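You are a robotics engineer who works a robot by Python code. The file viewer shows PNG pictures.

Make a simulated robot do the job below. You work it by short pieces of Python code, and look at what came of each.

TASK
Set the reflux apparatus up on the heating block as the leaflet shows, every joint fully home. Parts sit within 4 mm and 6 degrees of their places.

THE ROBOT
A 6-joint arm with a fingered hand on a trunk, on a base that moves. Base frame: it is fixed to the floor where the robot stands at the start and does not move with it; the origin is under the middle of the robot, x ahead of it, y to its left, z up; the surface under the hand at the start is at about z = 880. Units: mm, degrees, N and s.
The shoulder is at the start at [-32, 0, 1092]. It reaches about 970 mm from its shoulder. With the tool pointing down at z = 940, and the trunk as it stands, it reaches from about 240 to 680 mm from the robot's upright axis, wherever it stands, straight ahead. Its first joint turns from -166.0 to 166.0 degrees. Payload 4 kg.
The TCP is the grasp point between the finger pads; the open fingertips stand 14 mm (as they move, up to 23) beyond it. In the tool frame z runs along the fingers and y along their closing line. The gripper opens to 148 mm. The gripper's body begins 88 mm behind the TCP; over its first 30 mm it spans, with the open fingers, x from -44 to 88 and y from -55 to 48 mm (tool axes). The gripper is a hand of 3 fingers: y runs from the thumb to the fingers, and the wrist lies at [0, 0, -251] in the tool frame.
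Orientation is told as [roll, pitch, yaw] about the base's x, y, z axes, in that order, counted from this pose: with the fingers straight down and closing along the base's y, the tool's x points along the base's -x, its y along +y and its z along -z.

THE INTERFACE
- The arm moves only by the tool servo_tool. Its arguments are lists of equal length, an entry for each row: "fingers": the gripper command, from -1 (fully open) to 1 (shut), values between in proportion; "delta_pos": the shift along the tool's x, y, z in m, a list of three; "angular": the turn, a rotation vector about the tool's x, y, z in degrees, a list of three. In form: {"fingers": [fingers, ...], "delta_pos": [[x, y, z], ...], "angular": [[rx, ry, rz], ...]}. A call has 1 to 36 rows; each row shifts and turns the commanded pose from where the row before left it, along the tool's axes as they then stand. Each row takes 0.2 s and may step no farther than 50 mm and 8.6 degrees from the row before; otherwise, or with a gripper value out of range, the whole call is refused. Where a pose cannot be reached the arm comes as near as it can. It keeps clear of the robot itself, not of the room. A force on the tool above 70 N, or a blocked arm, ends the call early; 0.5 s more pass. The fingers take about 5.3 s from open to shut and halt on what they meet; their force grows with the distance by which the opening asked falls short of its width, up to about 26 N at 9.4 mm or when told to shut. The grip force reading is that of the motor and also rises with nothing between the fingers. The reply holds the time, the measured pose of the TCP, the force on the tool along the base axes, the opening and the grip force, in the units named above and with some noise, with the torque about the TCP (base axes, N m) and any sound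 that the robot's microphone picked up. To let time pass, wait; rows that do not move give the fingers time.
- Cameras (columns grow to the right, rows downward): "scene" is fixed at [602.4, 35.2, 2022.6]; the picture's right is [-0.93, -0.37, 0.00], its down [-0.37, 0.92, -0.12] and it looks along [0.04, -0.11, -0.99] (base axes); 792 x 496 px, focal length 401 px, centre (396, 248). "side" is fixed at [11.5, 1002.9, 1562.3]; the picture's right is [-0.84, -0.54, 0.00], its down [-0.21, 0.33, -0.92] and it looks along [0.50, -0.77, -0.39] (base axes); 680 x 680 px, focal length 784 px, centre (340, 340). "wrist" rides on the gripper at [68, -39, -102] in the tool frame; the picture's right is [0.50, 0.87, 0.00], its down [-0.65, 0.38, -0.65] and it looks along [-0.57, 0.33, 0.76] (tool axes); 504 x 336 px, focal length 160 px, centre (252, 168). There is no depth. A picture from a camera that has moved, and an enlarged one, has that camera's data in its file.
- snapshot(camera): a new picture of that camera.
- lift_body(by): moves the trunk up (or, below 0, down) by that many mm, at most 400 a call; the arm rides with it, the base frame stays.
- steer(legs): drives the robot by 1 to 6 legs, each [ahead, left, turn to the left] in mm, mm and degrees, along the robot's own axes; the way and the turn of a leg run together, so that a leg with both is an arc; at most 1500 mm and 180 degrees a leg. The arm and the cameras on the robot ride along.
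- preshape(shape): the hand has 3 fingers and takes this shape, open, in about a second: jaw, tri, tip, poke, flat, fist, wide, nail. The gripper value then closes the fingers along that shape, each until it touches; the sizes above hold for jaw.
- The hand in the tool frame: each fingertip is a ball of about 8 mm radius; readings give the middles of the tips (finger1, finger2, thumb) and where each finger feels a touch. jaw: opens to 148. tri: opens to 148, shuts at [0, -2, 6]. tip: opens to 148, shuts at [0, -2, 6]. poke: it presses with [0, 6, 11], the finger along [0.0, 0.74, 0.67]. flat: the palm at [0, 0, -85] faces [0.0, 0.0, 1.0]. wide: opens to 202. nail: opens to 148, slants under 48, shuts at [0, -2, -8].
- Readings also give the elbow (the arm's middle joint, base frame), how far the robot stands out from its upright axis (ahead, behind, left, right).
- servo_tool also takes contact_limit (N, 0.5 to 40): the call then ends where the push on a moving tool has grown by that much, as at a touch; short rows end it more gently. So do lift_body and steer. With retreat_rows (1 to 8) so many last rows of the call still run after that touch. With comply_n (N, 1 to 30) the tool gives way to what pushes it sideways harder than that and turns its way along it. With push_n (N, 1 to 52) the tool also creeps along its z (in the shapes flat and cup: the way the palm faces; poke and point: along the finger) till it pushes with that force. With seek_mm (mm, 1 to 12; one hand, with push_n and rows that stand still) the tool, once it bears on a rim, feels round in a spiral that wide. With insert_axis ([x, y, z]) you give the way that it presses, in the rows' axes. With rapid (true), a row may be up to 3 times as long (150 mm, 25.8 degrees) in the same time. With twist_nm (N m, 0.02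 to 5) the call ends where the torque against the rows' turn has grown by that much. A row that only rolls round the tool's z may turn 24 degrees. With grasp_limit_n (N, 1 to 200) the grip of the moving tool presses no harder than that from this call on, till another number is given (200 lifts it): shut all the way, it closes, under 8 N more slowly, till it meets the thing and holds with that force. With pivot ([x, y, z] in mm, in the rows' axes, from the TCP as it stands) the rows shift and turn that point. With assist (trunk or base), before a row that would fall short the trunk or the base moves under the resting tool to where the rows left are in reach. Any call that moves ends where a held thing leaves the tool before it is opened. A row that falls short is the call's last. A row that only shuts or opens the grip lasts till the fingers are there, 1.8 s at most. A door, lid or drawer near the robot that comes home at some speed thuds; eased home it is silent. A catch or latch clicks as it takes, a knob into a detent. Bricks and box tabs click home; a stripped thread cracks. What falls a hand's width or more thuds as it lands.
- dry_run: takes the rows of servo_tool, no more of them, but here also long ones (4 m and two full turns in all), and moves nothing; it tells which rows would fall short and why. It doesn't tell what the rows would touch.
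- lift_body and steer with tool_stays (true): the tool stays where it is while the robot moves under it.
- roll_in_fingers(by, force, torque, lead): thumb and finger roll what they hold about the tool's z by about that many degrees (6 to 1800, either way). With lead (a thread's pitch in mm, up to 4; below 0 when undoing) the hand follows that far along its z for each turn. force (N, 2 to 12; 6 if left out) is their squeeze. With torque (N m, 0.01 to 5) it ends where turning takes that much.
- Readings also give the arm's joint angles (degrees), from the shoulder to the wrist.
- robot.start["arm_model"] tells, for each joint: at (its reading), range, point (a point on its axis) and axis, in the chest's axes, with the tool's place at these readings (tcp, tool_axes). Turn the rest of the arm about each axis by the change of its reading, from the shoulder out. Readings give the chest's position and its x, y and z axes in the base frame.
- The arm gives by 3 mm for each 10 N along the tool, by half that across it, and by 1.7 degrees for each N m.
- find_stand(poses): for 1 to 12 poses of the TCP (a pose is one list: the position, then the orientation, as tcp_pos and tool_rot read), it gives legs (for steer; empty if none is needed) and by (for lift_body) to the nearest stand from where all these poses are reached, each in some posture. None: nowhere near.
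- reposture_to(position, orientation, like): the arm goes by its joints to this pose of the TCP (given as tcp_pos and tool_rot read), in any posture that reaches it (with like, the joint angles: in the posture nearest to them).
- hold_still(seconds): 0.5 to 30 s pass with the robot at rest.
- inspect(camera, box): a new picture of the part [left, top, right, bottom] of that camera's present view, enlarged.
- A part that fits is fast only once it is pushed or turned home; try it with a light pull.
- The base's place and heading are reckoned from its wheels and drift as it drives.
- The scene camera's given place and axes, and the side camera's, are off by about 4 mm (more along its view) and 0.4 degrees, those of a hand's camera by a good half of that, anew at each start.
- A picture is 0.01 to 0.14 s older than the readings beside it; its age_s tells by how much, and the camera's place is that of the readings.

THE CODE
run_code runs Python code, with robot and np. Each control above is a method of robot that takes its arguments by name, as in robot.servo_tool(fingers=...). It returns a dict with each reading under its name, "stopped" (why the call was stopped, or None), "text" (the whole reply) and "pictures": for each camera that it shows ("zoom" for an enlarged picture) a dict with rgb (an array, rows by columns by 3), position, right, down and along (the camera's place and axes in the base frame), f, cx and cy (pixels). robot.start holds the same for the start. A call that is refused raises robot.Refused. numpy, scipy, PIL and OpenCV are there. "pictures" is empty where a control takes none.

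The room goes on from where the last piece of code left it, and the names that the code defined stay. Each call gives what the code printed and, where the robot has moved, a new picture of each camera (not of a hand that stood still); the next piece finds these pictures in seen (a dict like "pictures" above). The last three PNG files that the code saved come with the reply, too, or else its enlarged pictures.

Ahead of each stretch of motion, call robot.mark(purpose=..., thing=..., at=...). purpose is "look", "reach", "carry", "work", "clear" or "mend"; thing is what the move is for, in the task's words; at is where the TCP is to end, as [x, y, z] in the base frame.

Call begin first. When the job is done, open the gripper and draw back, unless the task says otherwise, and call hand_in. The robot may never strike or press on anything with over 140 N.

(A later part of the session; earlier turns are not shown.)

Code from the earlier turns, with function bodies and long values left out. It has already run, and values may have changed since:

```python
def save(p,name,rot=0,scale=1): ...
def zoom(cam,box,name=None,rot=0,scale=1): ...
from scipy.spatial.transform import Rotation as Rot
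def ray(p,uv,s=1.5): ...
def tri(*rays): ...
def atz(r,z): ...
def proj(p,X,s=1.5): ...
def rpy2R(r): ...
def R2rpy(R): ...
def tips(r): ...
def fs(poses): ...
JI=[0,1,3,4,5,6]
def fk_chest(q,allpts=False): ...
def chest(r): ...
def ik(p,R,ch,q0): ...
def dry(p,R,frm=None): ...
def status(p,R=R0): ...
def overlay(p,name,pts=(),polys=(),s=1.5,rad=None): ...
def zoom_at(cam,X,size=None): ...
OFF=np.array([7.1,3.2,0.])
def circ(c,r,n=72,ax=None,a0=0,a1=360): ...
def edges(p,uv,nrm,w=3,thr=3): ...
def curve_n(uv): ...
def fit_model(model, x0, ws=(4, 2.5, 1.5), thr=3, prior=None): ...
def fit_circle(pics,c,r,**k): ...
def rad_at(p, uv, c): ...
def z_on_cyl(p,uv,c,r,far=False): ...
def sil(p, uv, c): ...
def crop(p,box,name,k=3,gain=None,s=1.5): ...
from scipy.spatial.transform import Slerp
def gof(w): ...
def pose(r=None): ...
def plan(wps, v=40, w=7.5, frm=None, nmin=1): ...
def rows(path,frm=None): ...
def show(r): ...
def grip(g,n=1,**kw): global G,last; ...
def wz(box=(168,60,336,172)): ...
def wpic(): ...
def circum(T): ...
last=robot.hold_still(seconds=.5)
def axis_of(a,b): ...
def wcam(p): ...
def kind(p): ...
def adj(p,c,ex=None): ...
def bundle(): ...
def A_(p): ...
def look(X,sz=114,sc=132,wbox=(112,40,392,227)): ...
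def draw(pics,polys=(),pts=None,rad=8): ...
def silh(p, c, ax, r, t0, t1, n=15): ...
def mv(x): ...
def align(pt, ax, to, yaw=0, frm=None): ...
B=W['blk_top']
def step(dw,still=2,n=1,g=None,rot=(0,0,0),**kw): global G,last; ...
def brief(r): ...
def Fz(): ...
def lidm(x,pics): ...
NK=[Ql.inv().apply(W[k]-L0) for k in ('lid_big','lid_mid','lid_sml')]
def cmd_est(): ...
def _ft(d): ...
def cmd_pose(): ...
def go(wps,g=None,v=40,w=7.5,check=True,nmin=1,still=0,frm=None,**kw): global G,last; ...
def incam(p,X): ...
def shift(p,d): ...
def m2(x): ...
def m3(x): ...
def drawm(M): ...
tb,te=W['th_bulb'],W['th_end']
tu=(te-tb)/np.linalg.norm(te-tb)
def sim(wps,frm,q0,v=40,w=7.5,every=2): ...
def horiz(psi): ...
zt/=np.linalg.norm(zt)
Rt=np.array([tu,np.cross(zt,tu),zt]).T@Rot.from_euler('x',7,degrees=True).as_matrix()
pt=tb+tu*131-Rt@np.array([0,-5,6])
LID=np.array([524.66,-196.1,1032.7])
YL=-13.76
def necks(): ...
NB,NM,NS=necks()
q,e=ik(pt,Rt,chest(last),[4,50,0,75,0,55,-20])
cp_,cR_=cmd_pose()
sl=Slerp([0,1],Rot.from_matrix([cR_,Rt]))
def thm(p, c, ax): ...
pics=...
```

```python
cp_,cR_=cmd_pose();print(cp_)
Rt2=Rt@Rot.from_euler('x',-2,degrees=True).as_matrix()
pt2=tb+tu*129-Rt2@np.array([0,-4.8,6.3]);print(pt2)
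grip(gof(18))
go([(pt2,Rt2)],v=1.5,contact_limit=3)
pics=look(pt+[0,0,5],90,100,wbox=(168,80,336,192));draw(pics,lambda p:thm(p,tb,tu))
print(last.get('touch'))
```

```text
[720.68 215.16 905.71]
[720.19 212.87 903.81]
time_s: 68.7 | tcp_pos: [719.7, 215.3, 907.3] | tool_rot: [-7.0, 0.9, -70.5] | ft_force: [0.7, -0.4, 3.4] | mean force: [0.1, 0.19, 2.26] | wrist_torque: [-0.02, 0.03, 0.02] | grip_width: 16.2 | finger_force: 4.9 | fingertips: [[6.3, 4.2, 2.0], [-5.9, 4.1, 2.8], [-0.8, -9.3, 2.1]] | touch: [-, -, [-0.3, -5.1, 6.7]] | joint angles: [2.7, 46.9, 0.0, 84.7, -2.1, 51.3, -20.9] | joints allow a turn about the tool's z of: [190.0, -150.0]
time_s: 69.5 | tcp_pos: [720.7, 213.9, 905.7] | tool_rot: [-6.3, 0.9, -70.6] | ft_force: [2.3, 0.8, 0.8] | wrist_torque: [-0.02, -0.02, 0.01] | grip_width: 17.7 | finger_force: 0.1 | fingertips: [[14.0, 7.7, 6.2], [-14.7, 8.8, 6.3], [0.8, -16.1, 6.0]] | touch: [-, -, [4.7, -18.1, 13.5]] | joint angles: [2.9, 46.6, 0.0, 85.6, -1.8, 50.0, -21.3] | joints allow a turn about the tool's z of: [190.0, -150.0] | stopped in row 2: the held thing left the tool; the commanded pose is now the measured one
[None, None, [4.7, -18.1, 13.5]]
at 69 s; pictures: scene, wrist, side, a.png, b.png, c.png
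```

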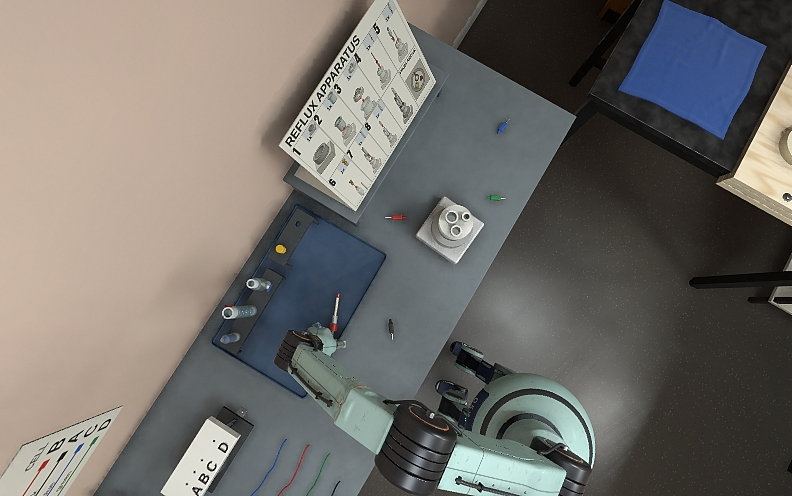

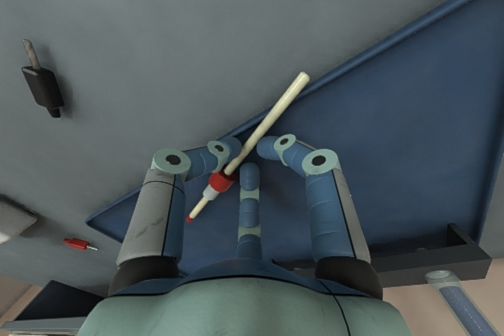

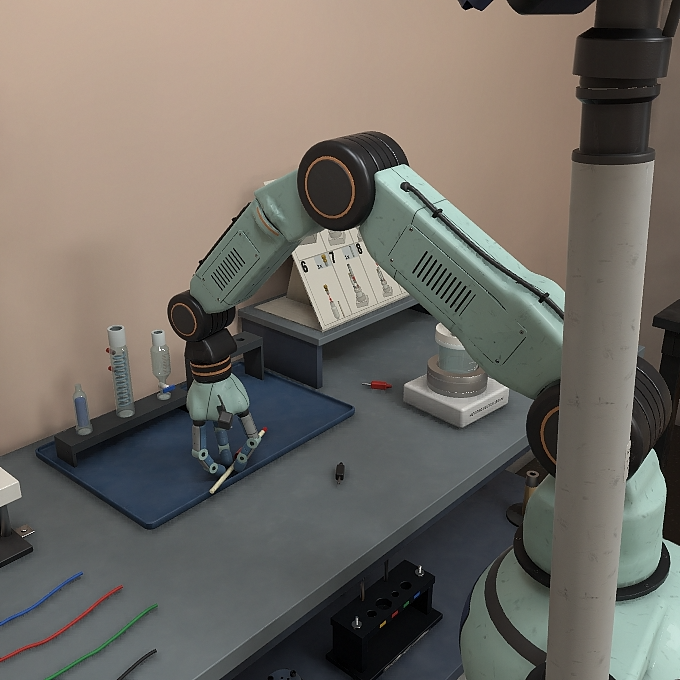

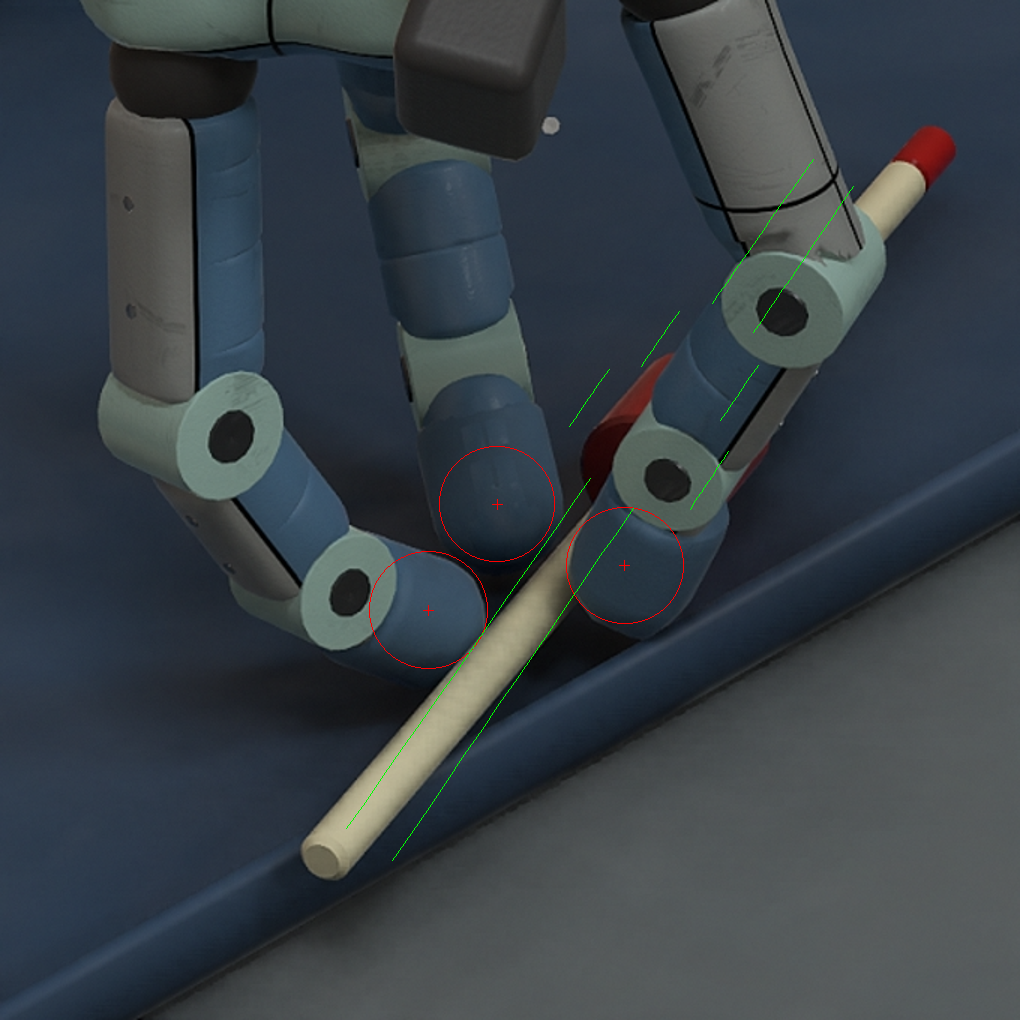

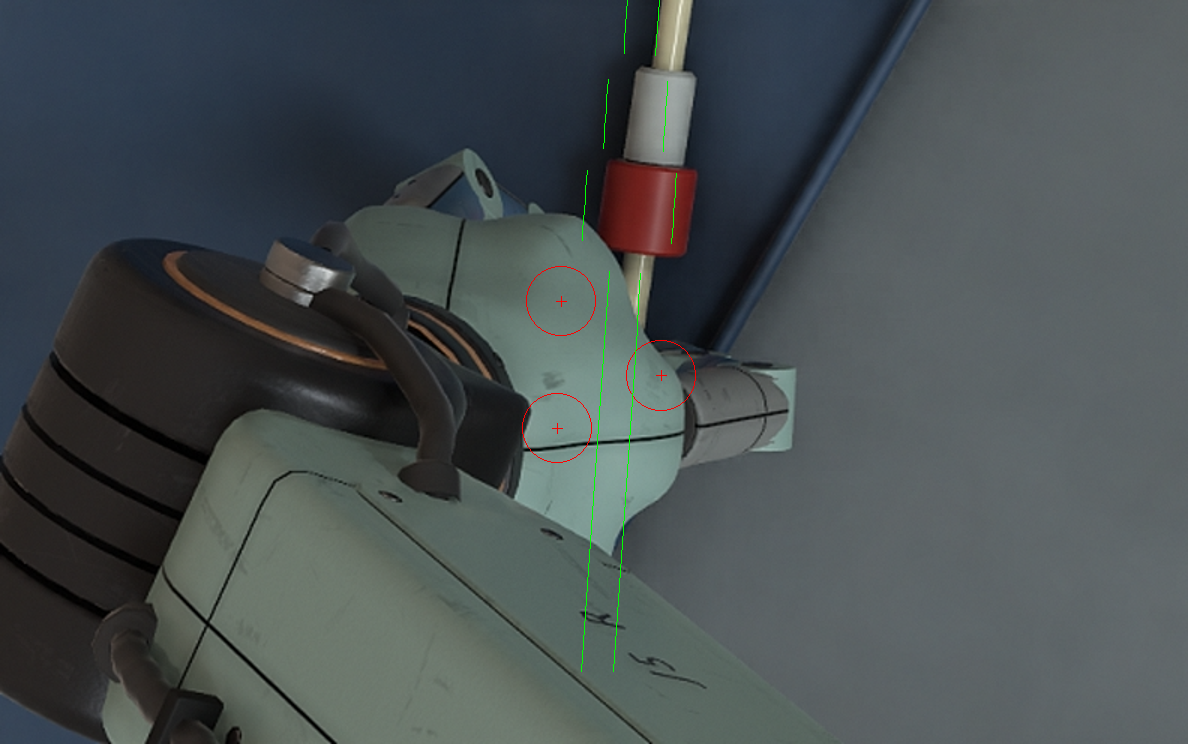

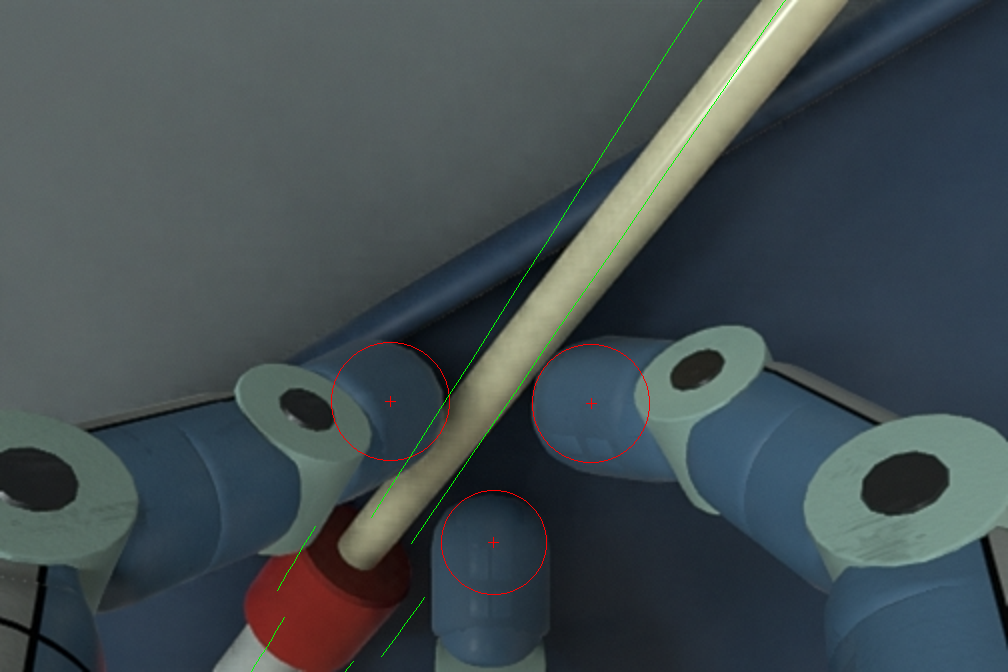

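```python
Rt3=Rt@Rot.from_euler('x',-7,degrees=True).as_matrix()
Rt3=Rot.from_euler('z',-3,degrees=True).as_matrix()@Rt3
pt3=tb+tu*129-Rt3@np.array([0,-4.8-7.5,0]);pt3[2]=903.0;print(pt3,R2rpy(Rt3))
robot.mark(purpose='mend',thing='thermometer',at=pt3.tolist())
go([(pt3+[0,0,3],Rt3),(pt3,Rt3)],v=2.5,w=2,contact_limit=4)
pics=look(pt+[0,0,5],90,100,wbox=(168,80,336,192));draw(pics,lambda p:thm(p,tb,tu))
print(last.get('touch'),cmd_pose()[0])
```

```text
[726.94 214.63 903.  ] [  0.     0.68 -73.68]
time_s: 71.2 | tcp_pos: [727.0, 213.7, 903.3] | tool_rot: [-0.3, 1.0, -73.7] | ft_force: [0.0, -0.1, 0.1] | wrist_torque: [0.01, 0.0, 0.0] | grip_width: 17.0 | finger_force: 0.0 | fingertips: [[14.0, 7.7, 6.2], [-15.3, 8.5, 6.1], [0.0, -17.2, 6.3]] | joint angles: [3.9, 44.6, 0.0, 90.1, 1.4, 42.0, -21.5] | joints allow a turn about the tool's z of: [190.0, -150.0]
None [726.89 214.78 903.1 ]
at 71 s; pictures: scene, wrist, side, a.png, b.png, c.png
```

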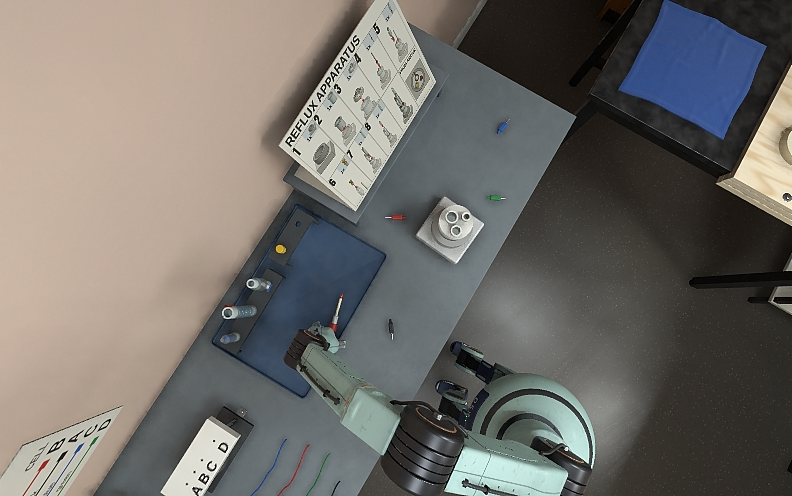

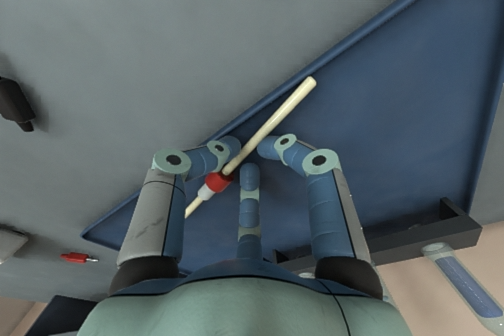

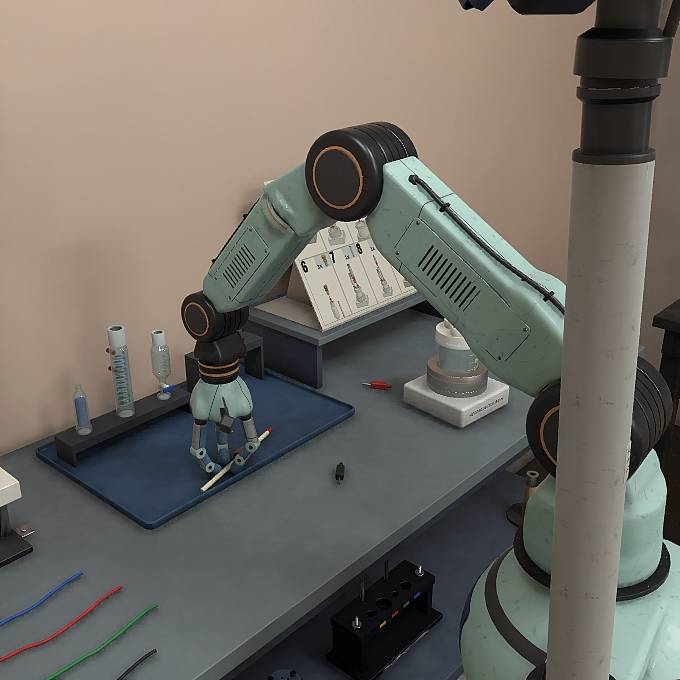

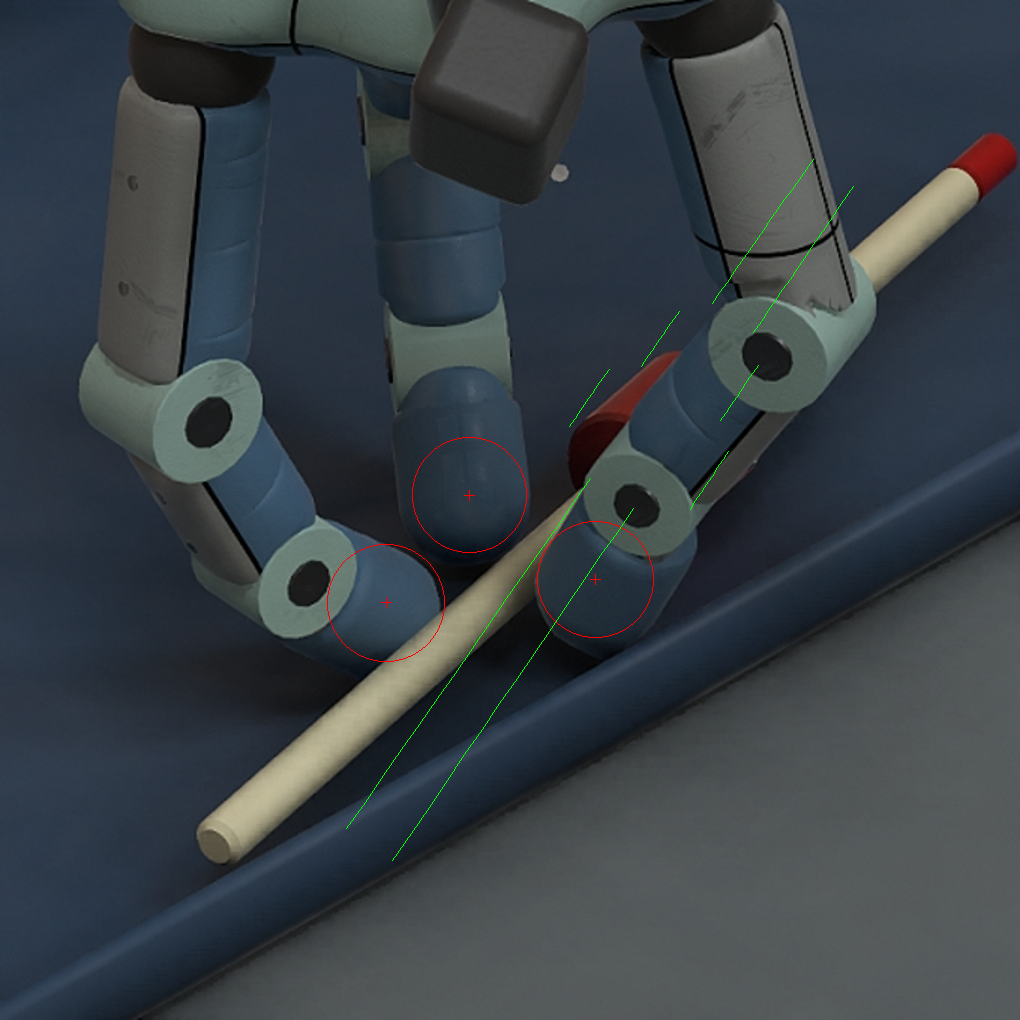

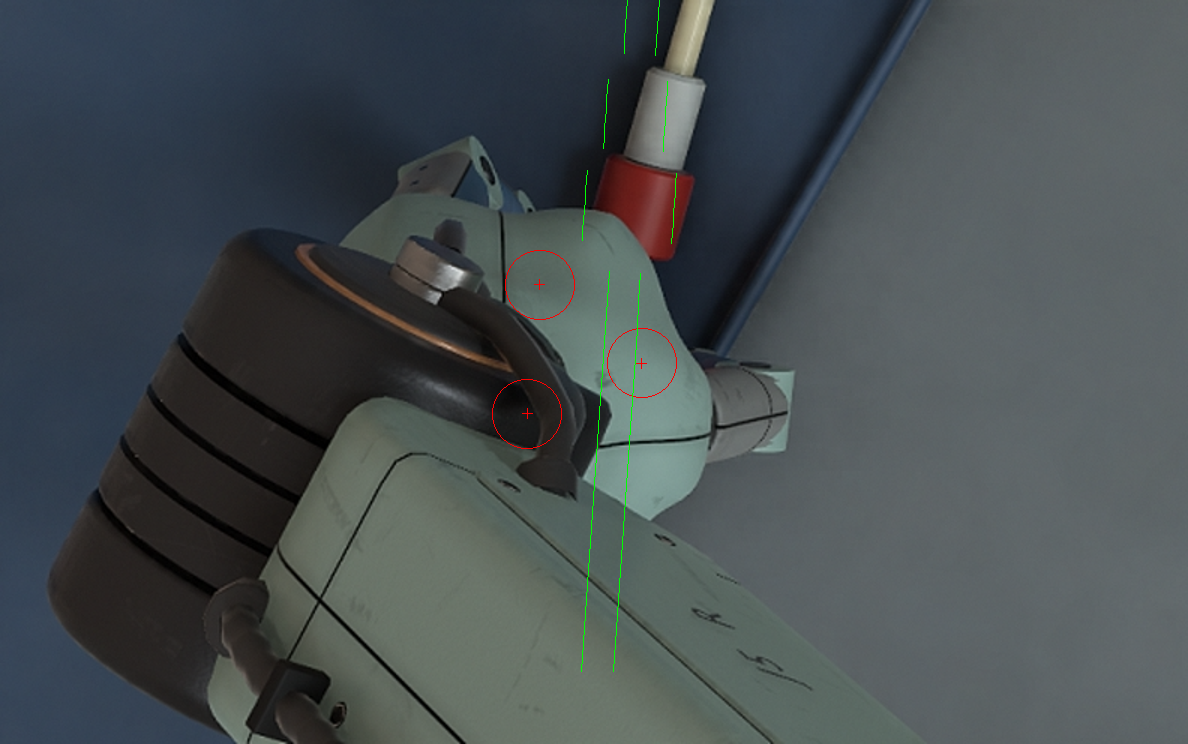

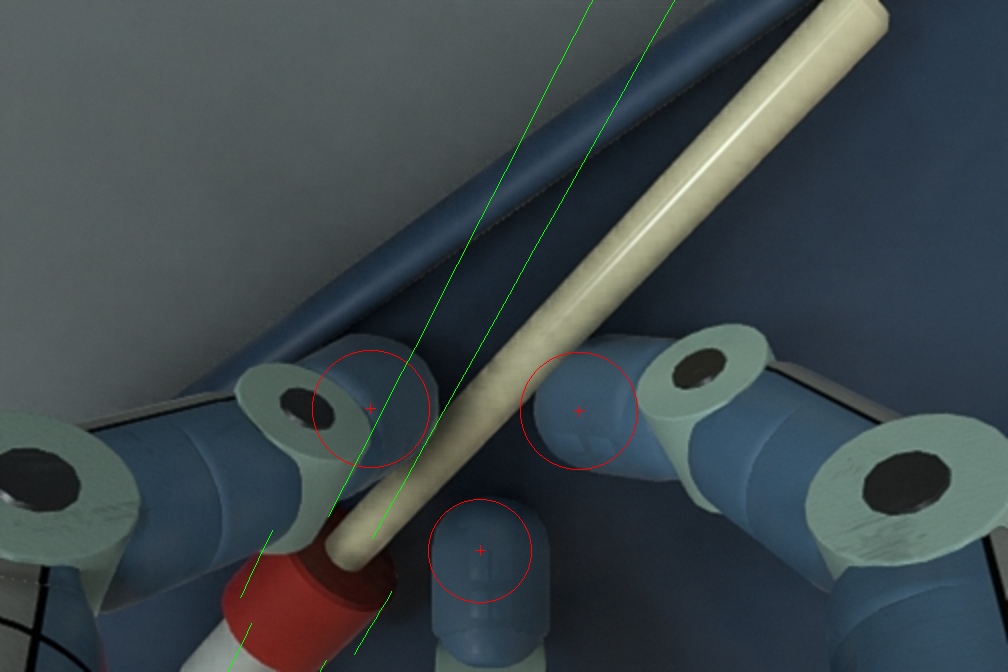

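```python
grip(1,2,grasp_limit_n=6)
pics=look(pt+[0,0,5],110,132,wbox=(147,60,357,200));draw(pics,[],[])
```

```text
time_s: 72.6 | tcp_pos: [727.2, 213.9, 903.2] | tool_rot: [-0.3, 1.0, -73.7] | ft_force: [0.1, 0.2, 0.7] | mean force: [0.24, -0.11, 0.07] | wrist_torque: [0.01, 0.0, 0.0] | grip_width: 4.8 | finger_force: 5.9 | fingertips: [[7.3, 4.7, 5.8], [-6.1, 2.8, 4.5], [-0.5, -15.2, 5.6]] | touch: [[3.5, 1.4, 6.7], [-1.9, 0.9, 5.7], [-0.7, -9.8, 7.8]] | joint angles: [3.9, 44.7, 0.0, 90.1, 1.4, 42.0, -21.5] | joints allow a turn about the tool's z of: [190.0, -150.0]
at 73 s; pictures: scene, wrist, side, a.png, b.png, c.png
```

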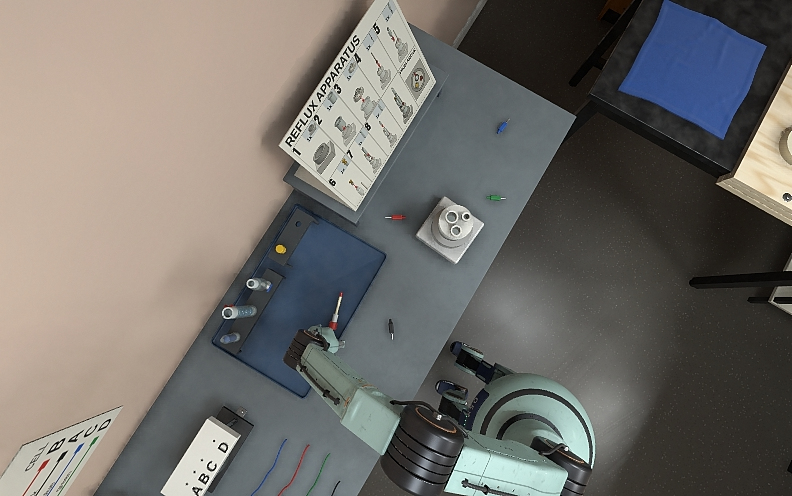

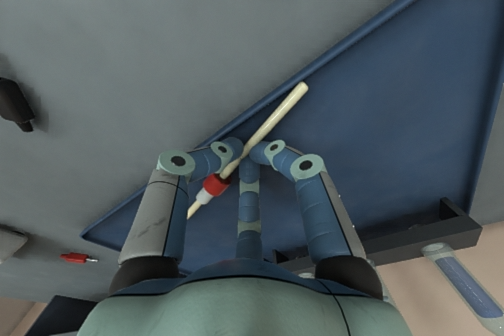

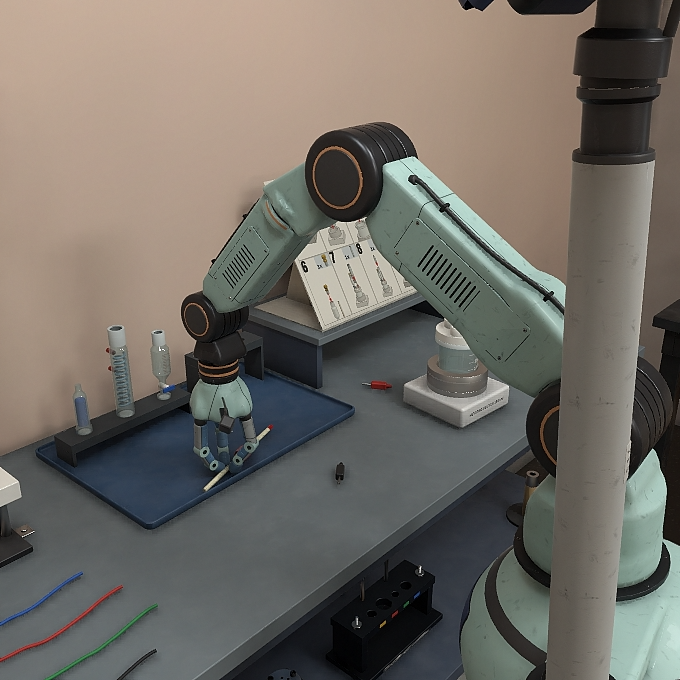

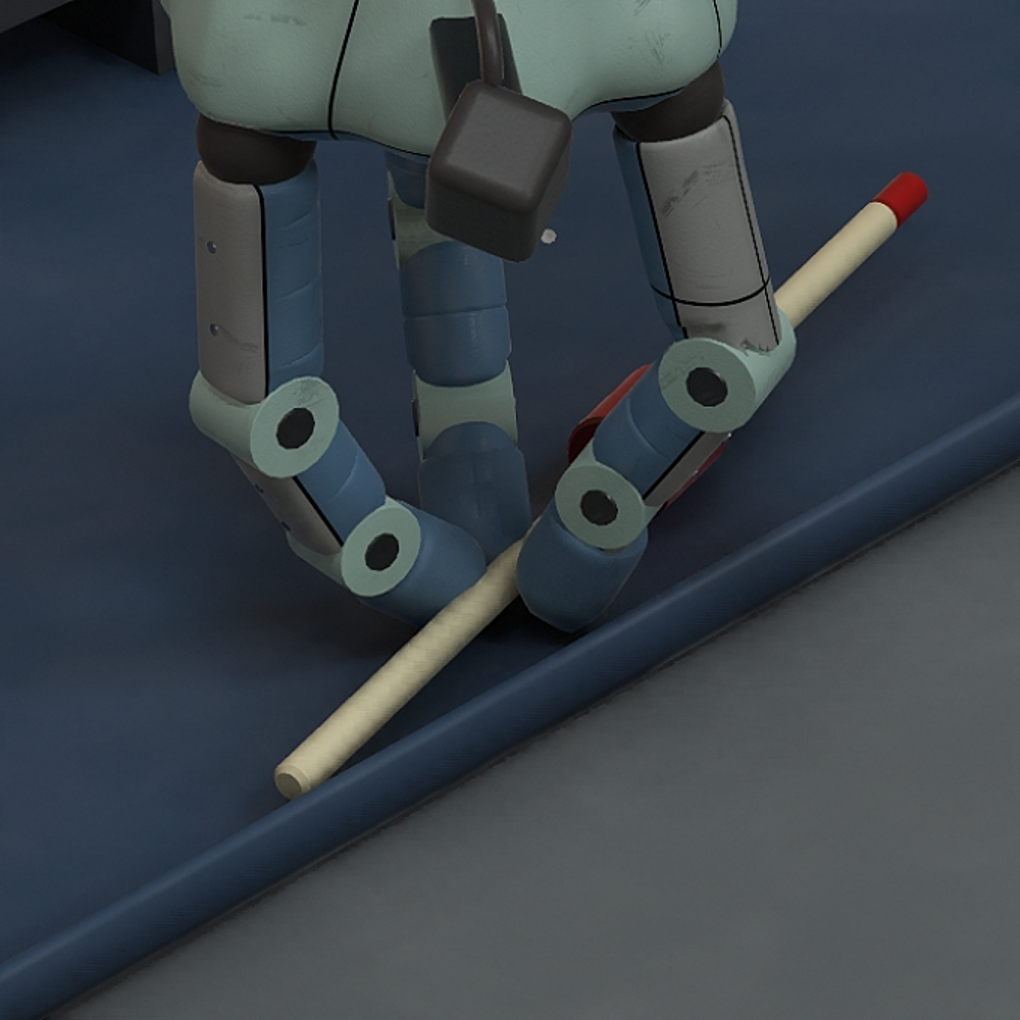

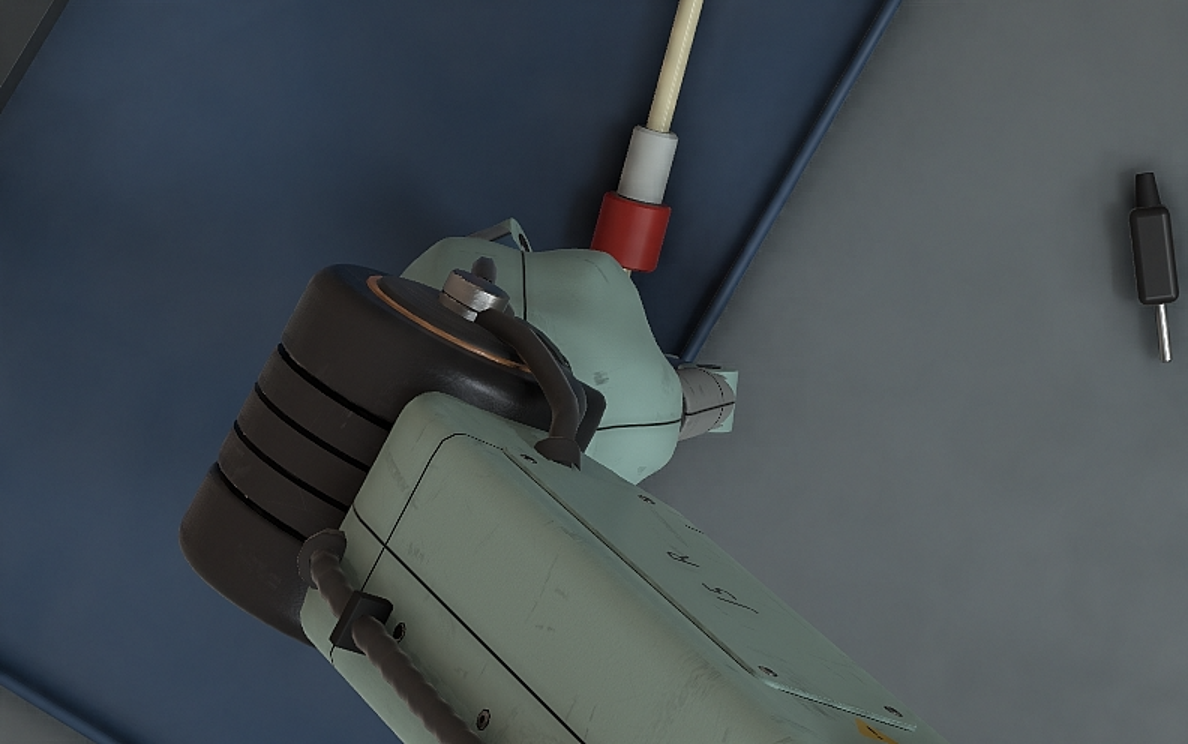

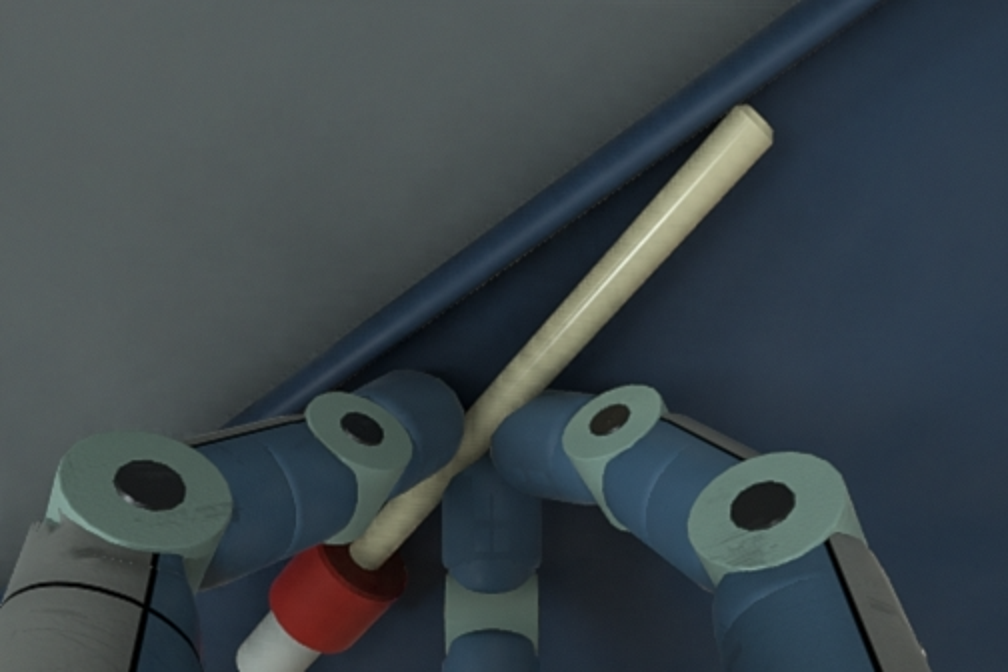

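```python
grip(gof(19))
step([0,0,10],still=0,n=2,g=gof(30))
pics=look(tb+tu*105+[0,0,5],110,132,wbox=(147,60,357,200+40));draw(pics,[],[])
```

```text
time_s: 73.7 | tcp_pos: [727.1, 213.9, 903.1] | tool_rot: [-0.3, 1.0, -73.7] | ft_force: [-0.4, 0.3, 0.1] | mean force: [-0.07, -0.03, 0.13] | wrist_torque: [0.0, -0.04, -0.02] | grip_width: 19.2 | finger_force: 0.0 | fingertips: [[15.1, 9.0, 6.1], [-14.4, 8.4, 5.8], [0.9, -18.8, 6.0]] | joint angles: [3.9, 44.7, 0.0, 90.1, 1.4, 42.0, -21.5] | joints allow a turn about the tool's z of: [190.0, -150.0]
74.6 [727.4, 214.8, 912.7] [-0.3, 0.9, -73.7] F [0.2, -0.2, 0.4] M [-0.02, 0.0, 0.02] w 30.8 0.1 []
at 75 s; pictures: scene, wrist, side, a.png, b.png, c.png
```

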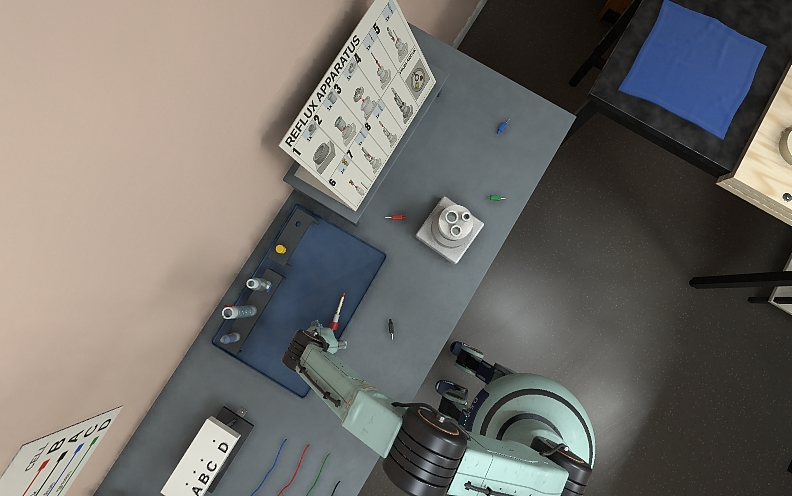

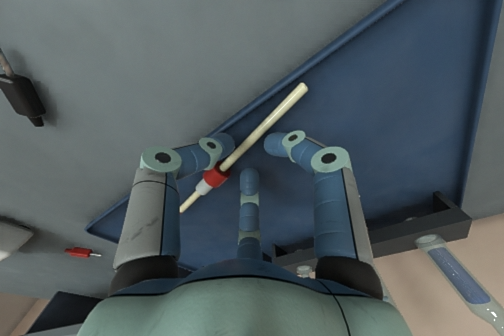

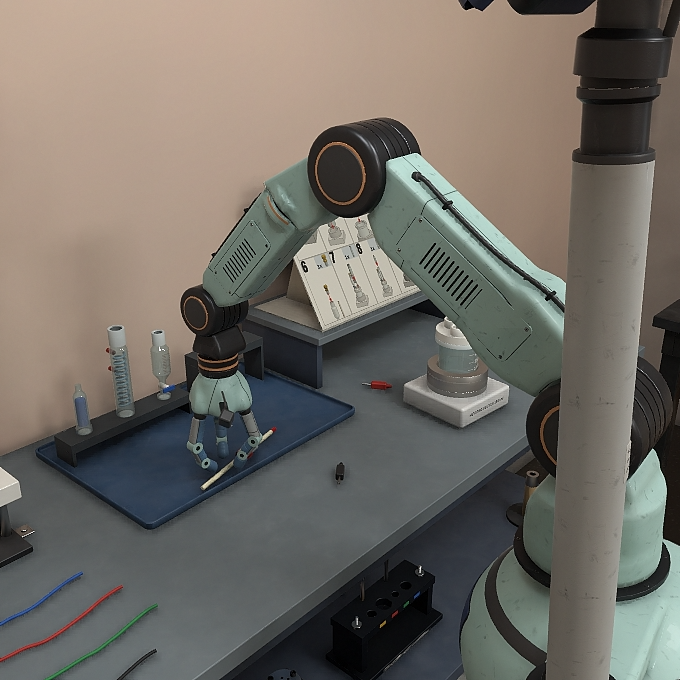

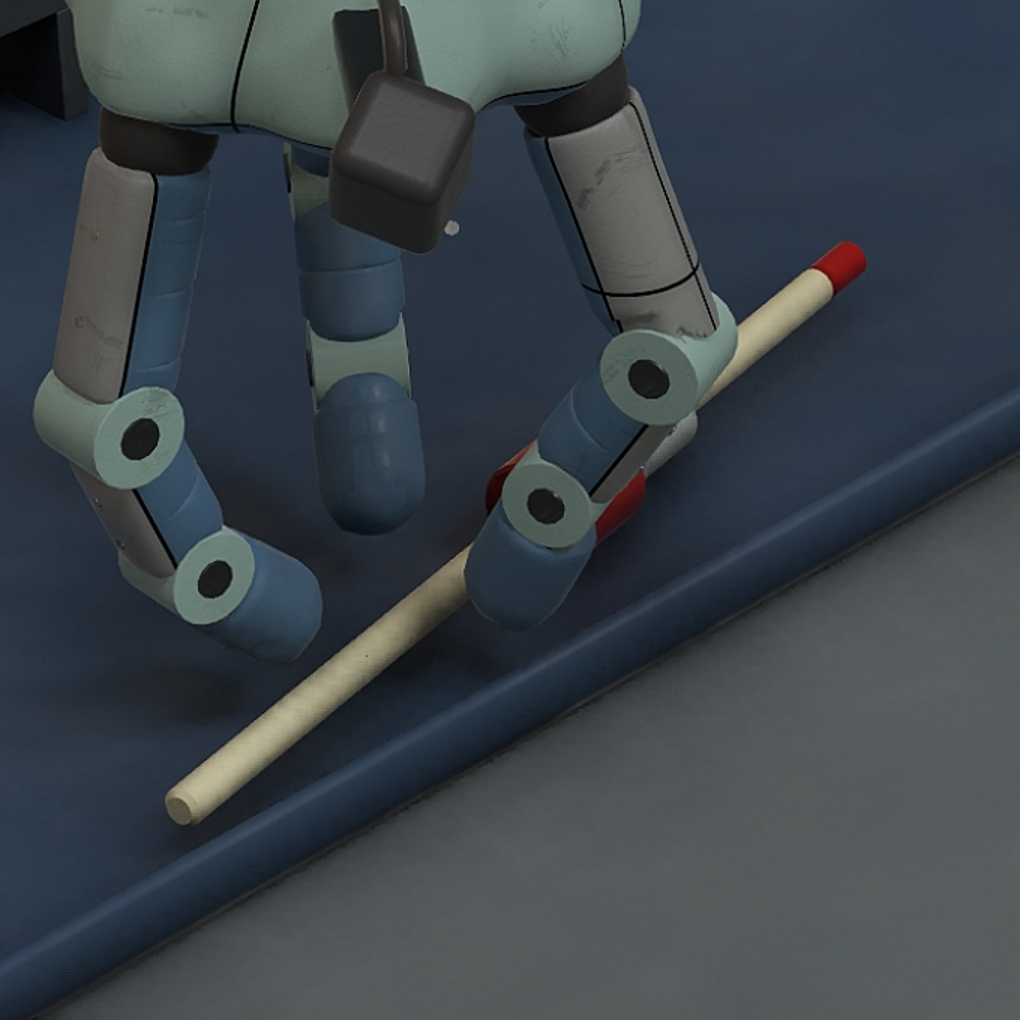

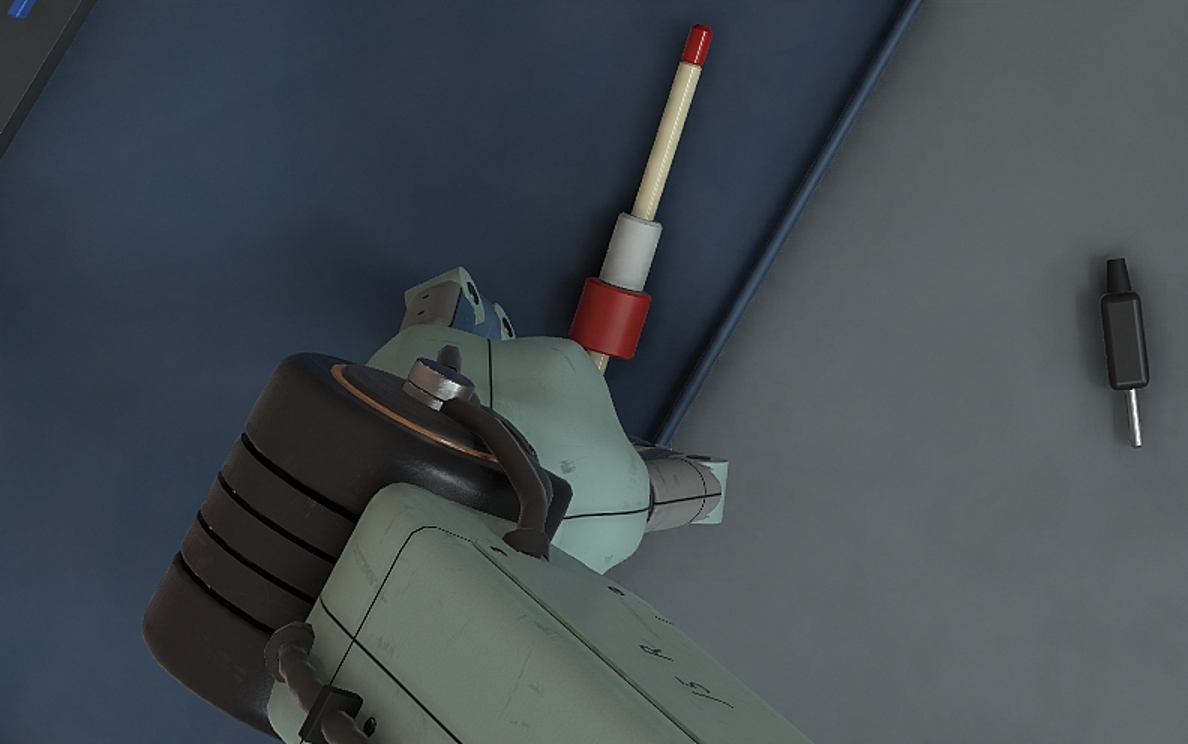

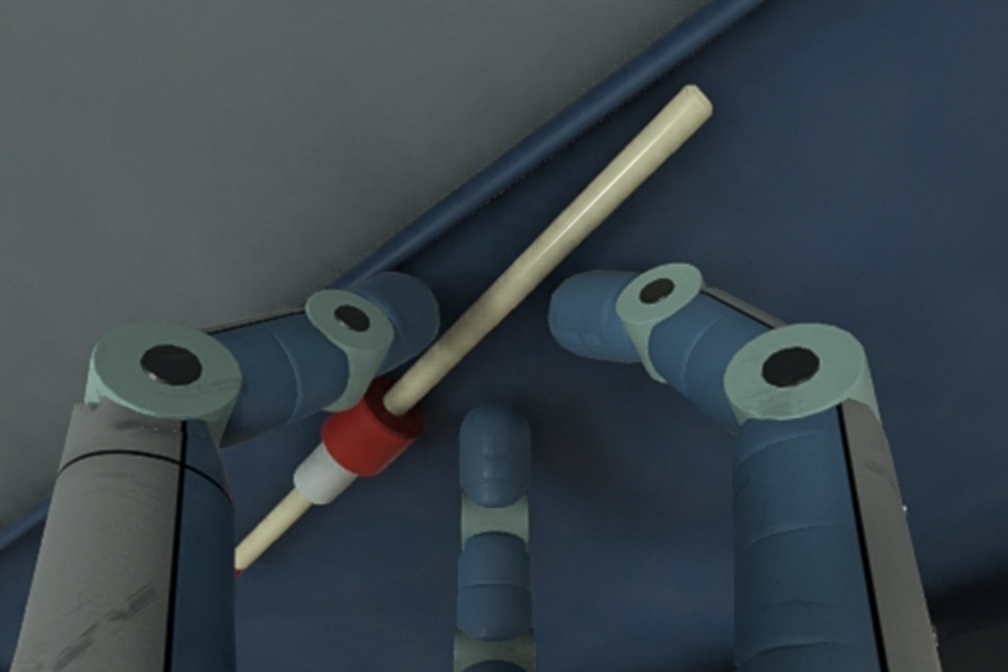

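```python
a,b,w=pics
tb,e1=tri(ray(a,(852,256)),ray(b,(703,25)));te,e2=tri(ray(a,(179,809)),ray(w,(700,98),2));print(tb,te,e1,e2)
tu=(te-tb)/np.linalg.norm(te-tb)
col=atz(ray(b,(610.5,319.5)),897.3);print(col,(col-tb)@tu,tb+tu*93,np.degrees(np.arctan2(tu[1],tu[0])))
r1,r2=atz(ray(b,(908,0)),893),atz(ray(b,(654,441)),893);rd=(r2-r1)/np.linalg.norm(r2-r1)
print('collar centre to the inner rim edge',np.cross(rd,col-r1)[2])
a2=A_(zoom_at('scene',col+OFF));save(a2,'a.png',scale=1.5);print(proj(a2,[col,tb]))
```

```text
[732.89  77.94 896.23] [718.06 278.02 894.45] [0.07356919482507446, 0.0735691948251461] [0.5539240145964067, 0.5539240145967265]
[723.9  171.68 897.3 ] 94.1377782643753 [726.01 170.68 895.41] 94.24005417912795
collar centre to the inner rim edge -30.09621896211933
[[592.5  373.35]
 [684.77  78.9 ]]
at 75 s; pictures: a.png
```

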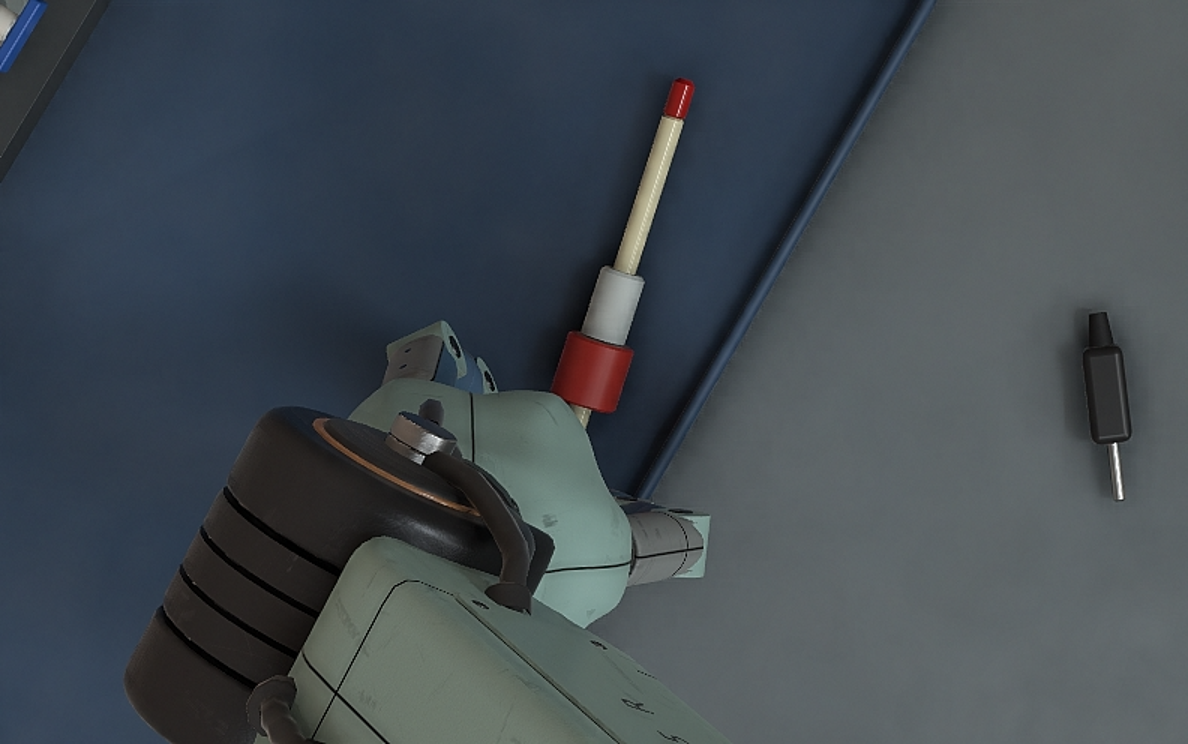

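```python
Rt=rpy2R([0,0,95.8-180])
pt=col-Rt@np.array([0,-5.5,0]);pt[2]=903.0
robot.mark(purpose='mend',thing='thermometer',at=pt.tolist())
cp_,cR_=cmd_pose()
go([(cp_+[1,-8,12],rpy2R([0,0,-76])),(pt+[0,0,23],Rt)],frm=(cp_,cR_),v=14,g=gof(34))
a2=A_(zoom_at('scene',col+OFF));save(a2,'b.png',scale=1.5);print(proj(a2,[col,tb]))
tu=np.array([np.cos(np.radians(95.8)),np.sin(np.radians(95.8)),0]);tb=col-93.5*tu
pics=look(col+[0,0,5],110,132,wbox=(147,60,357,200+40));draw(pics,lambda p:thm(p,tb,tu))
```

```text
time_s: 76.2 | tcp_pos: [727.9, 173.6, 926.2] | tool_rot: [-0.2, 0.2, -84.2] | ft_force: [-0.2, -0.5, -0.2] | wrist_torque: [0.02, -0.02, 0.0] | grip_width: 34.1 | finger_force: 0.1 | fingertips: [[22.6, 12.2, 6.3], [-20.8, 11.8, 6.2], [-0.1, -25.9, 6.3]] | joint angles: [7.9, 43.0, 0.0, 89.0, 1.0, 44.5, -14.7] | joints allow a turn about the tool's z of: [180.0, -150.0]
[[592.5  373.35]
 [684.77  78.9 ]]
at 76 s; pictures: scene, wrist, side, a.png, b.png, c.png
```

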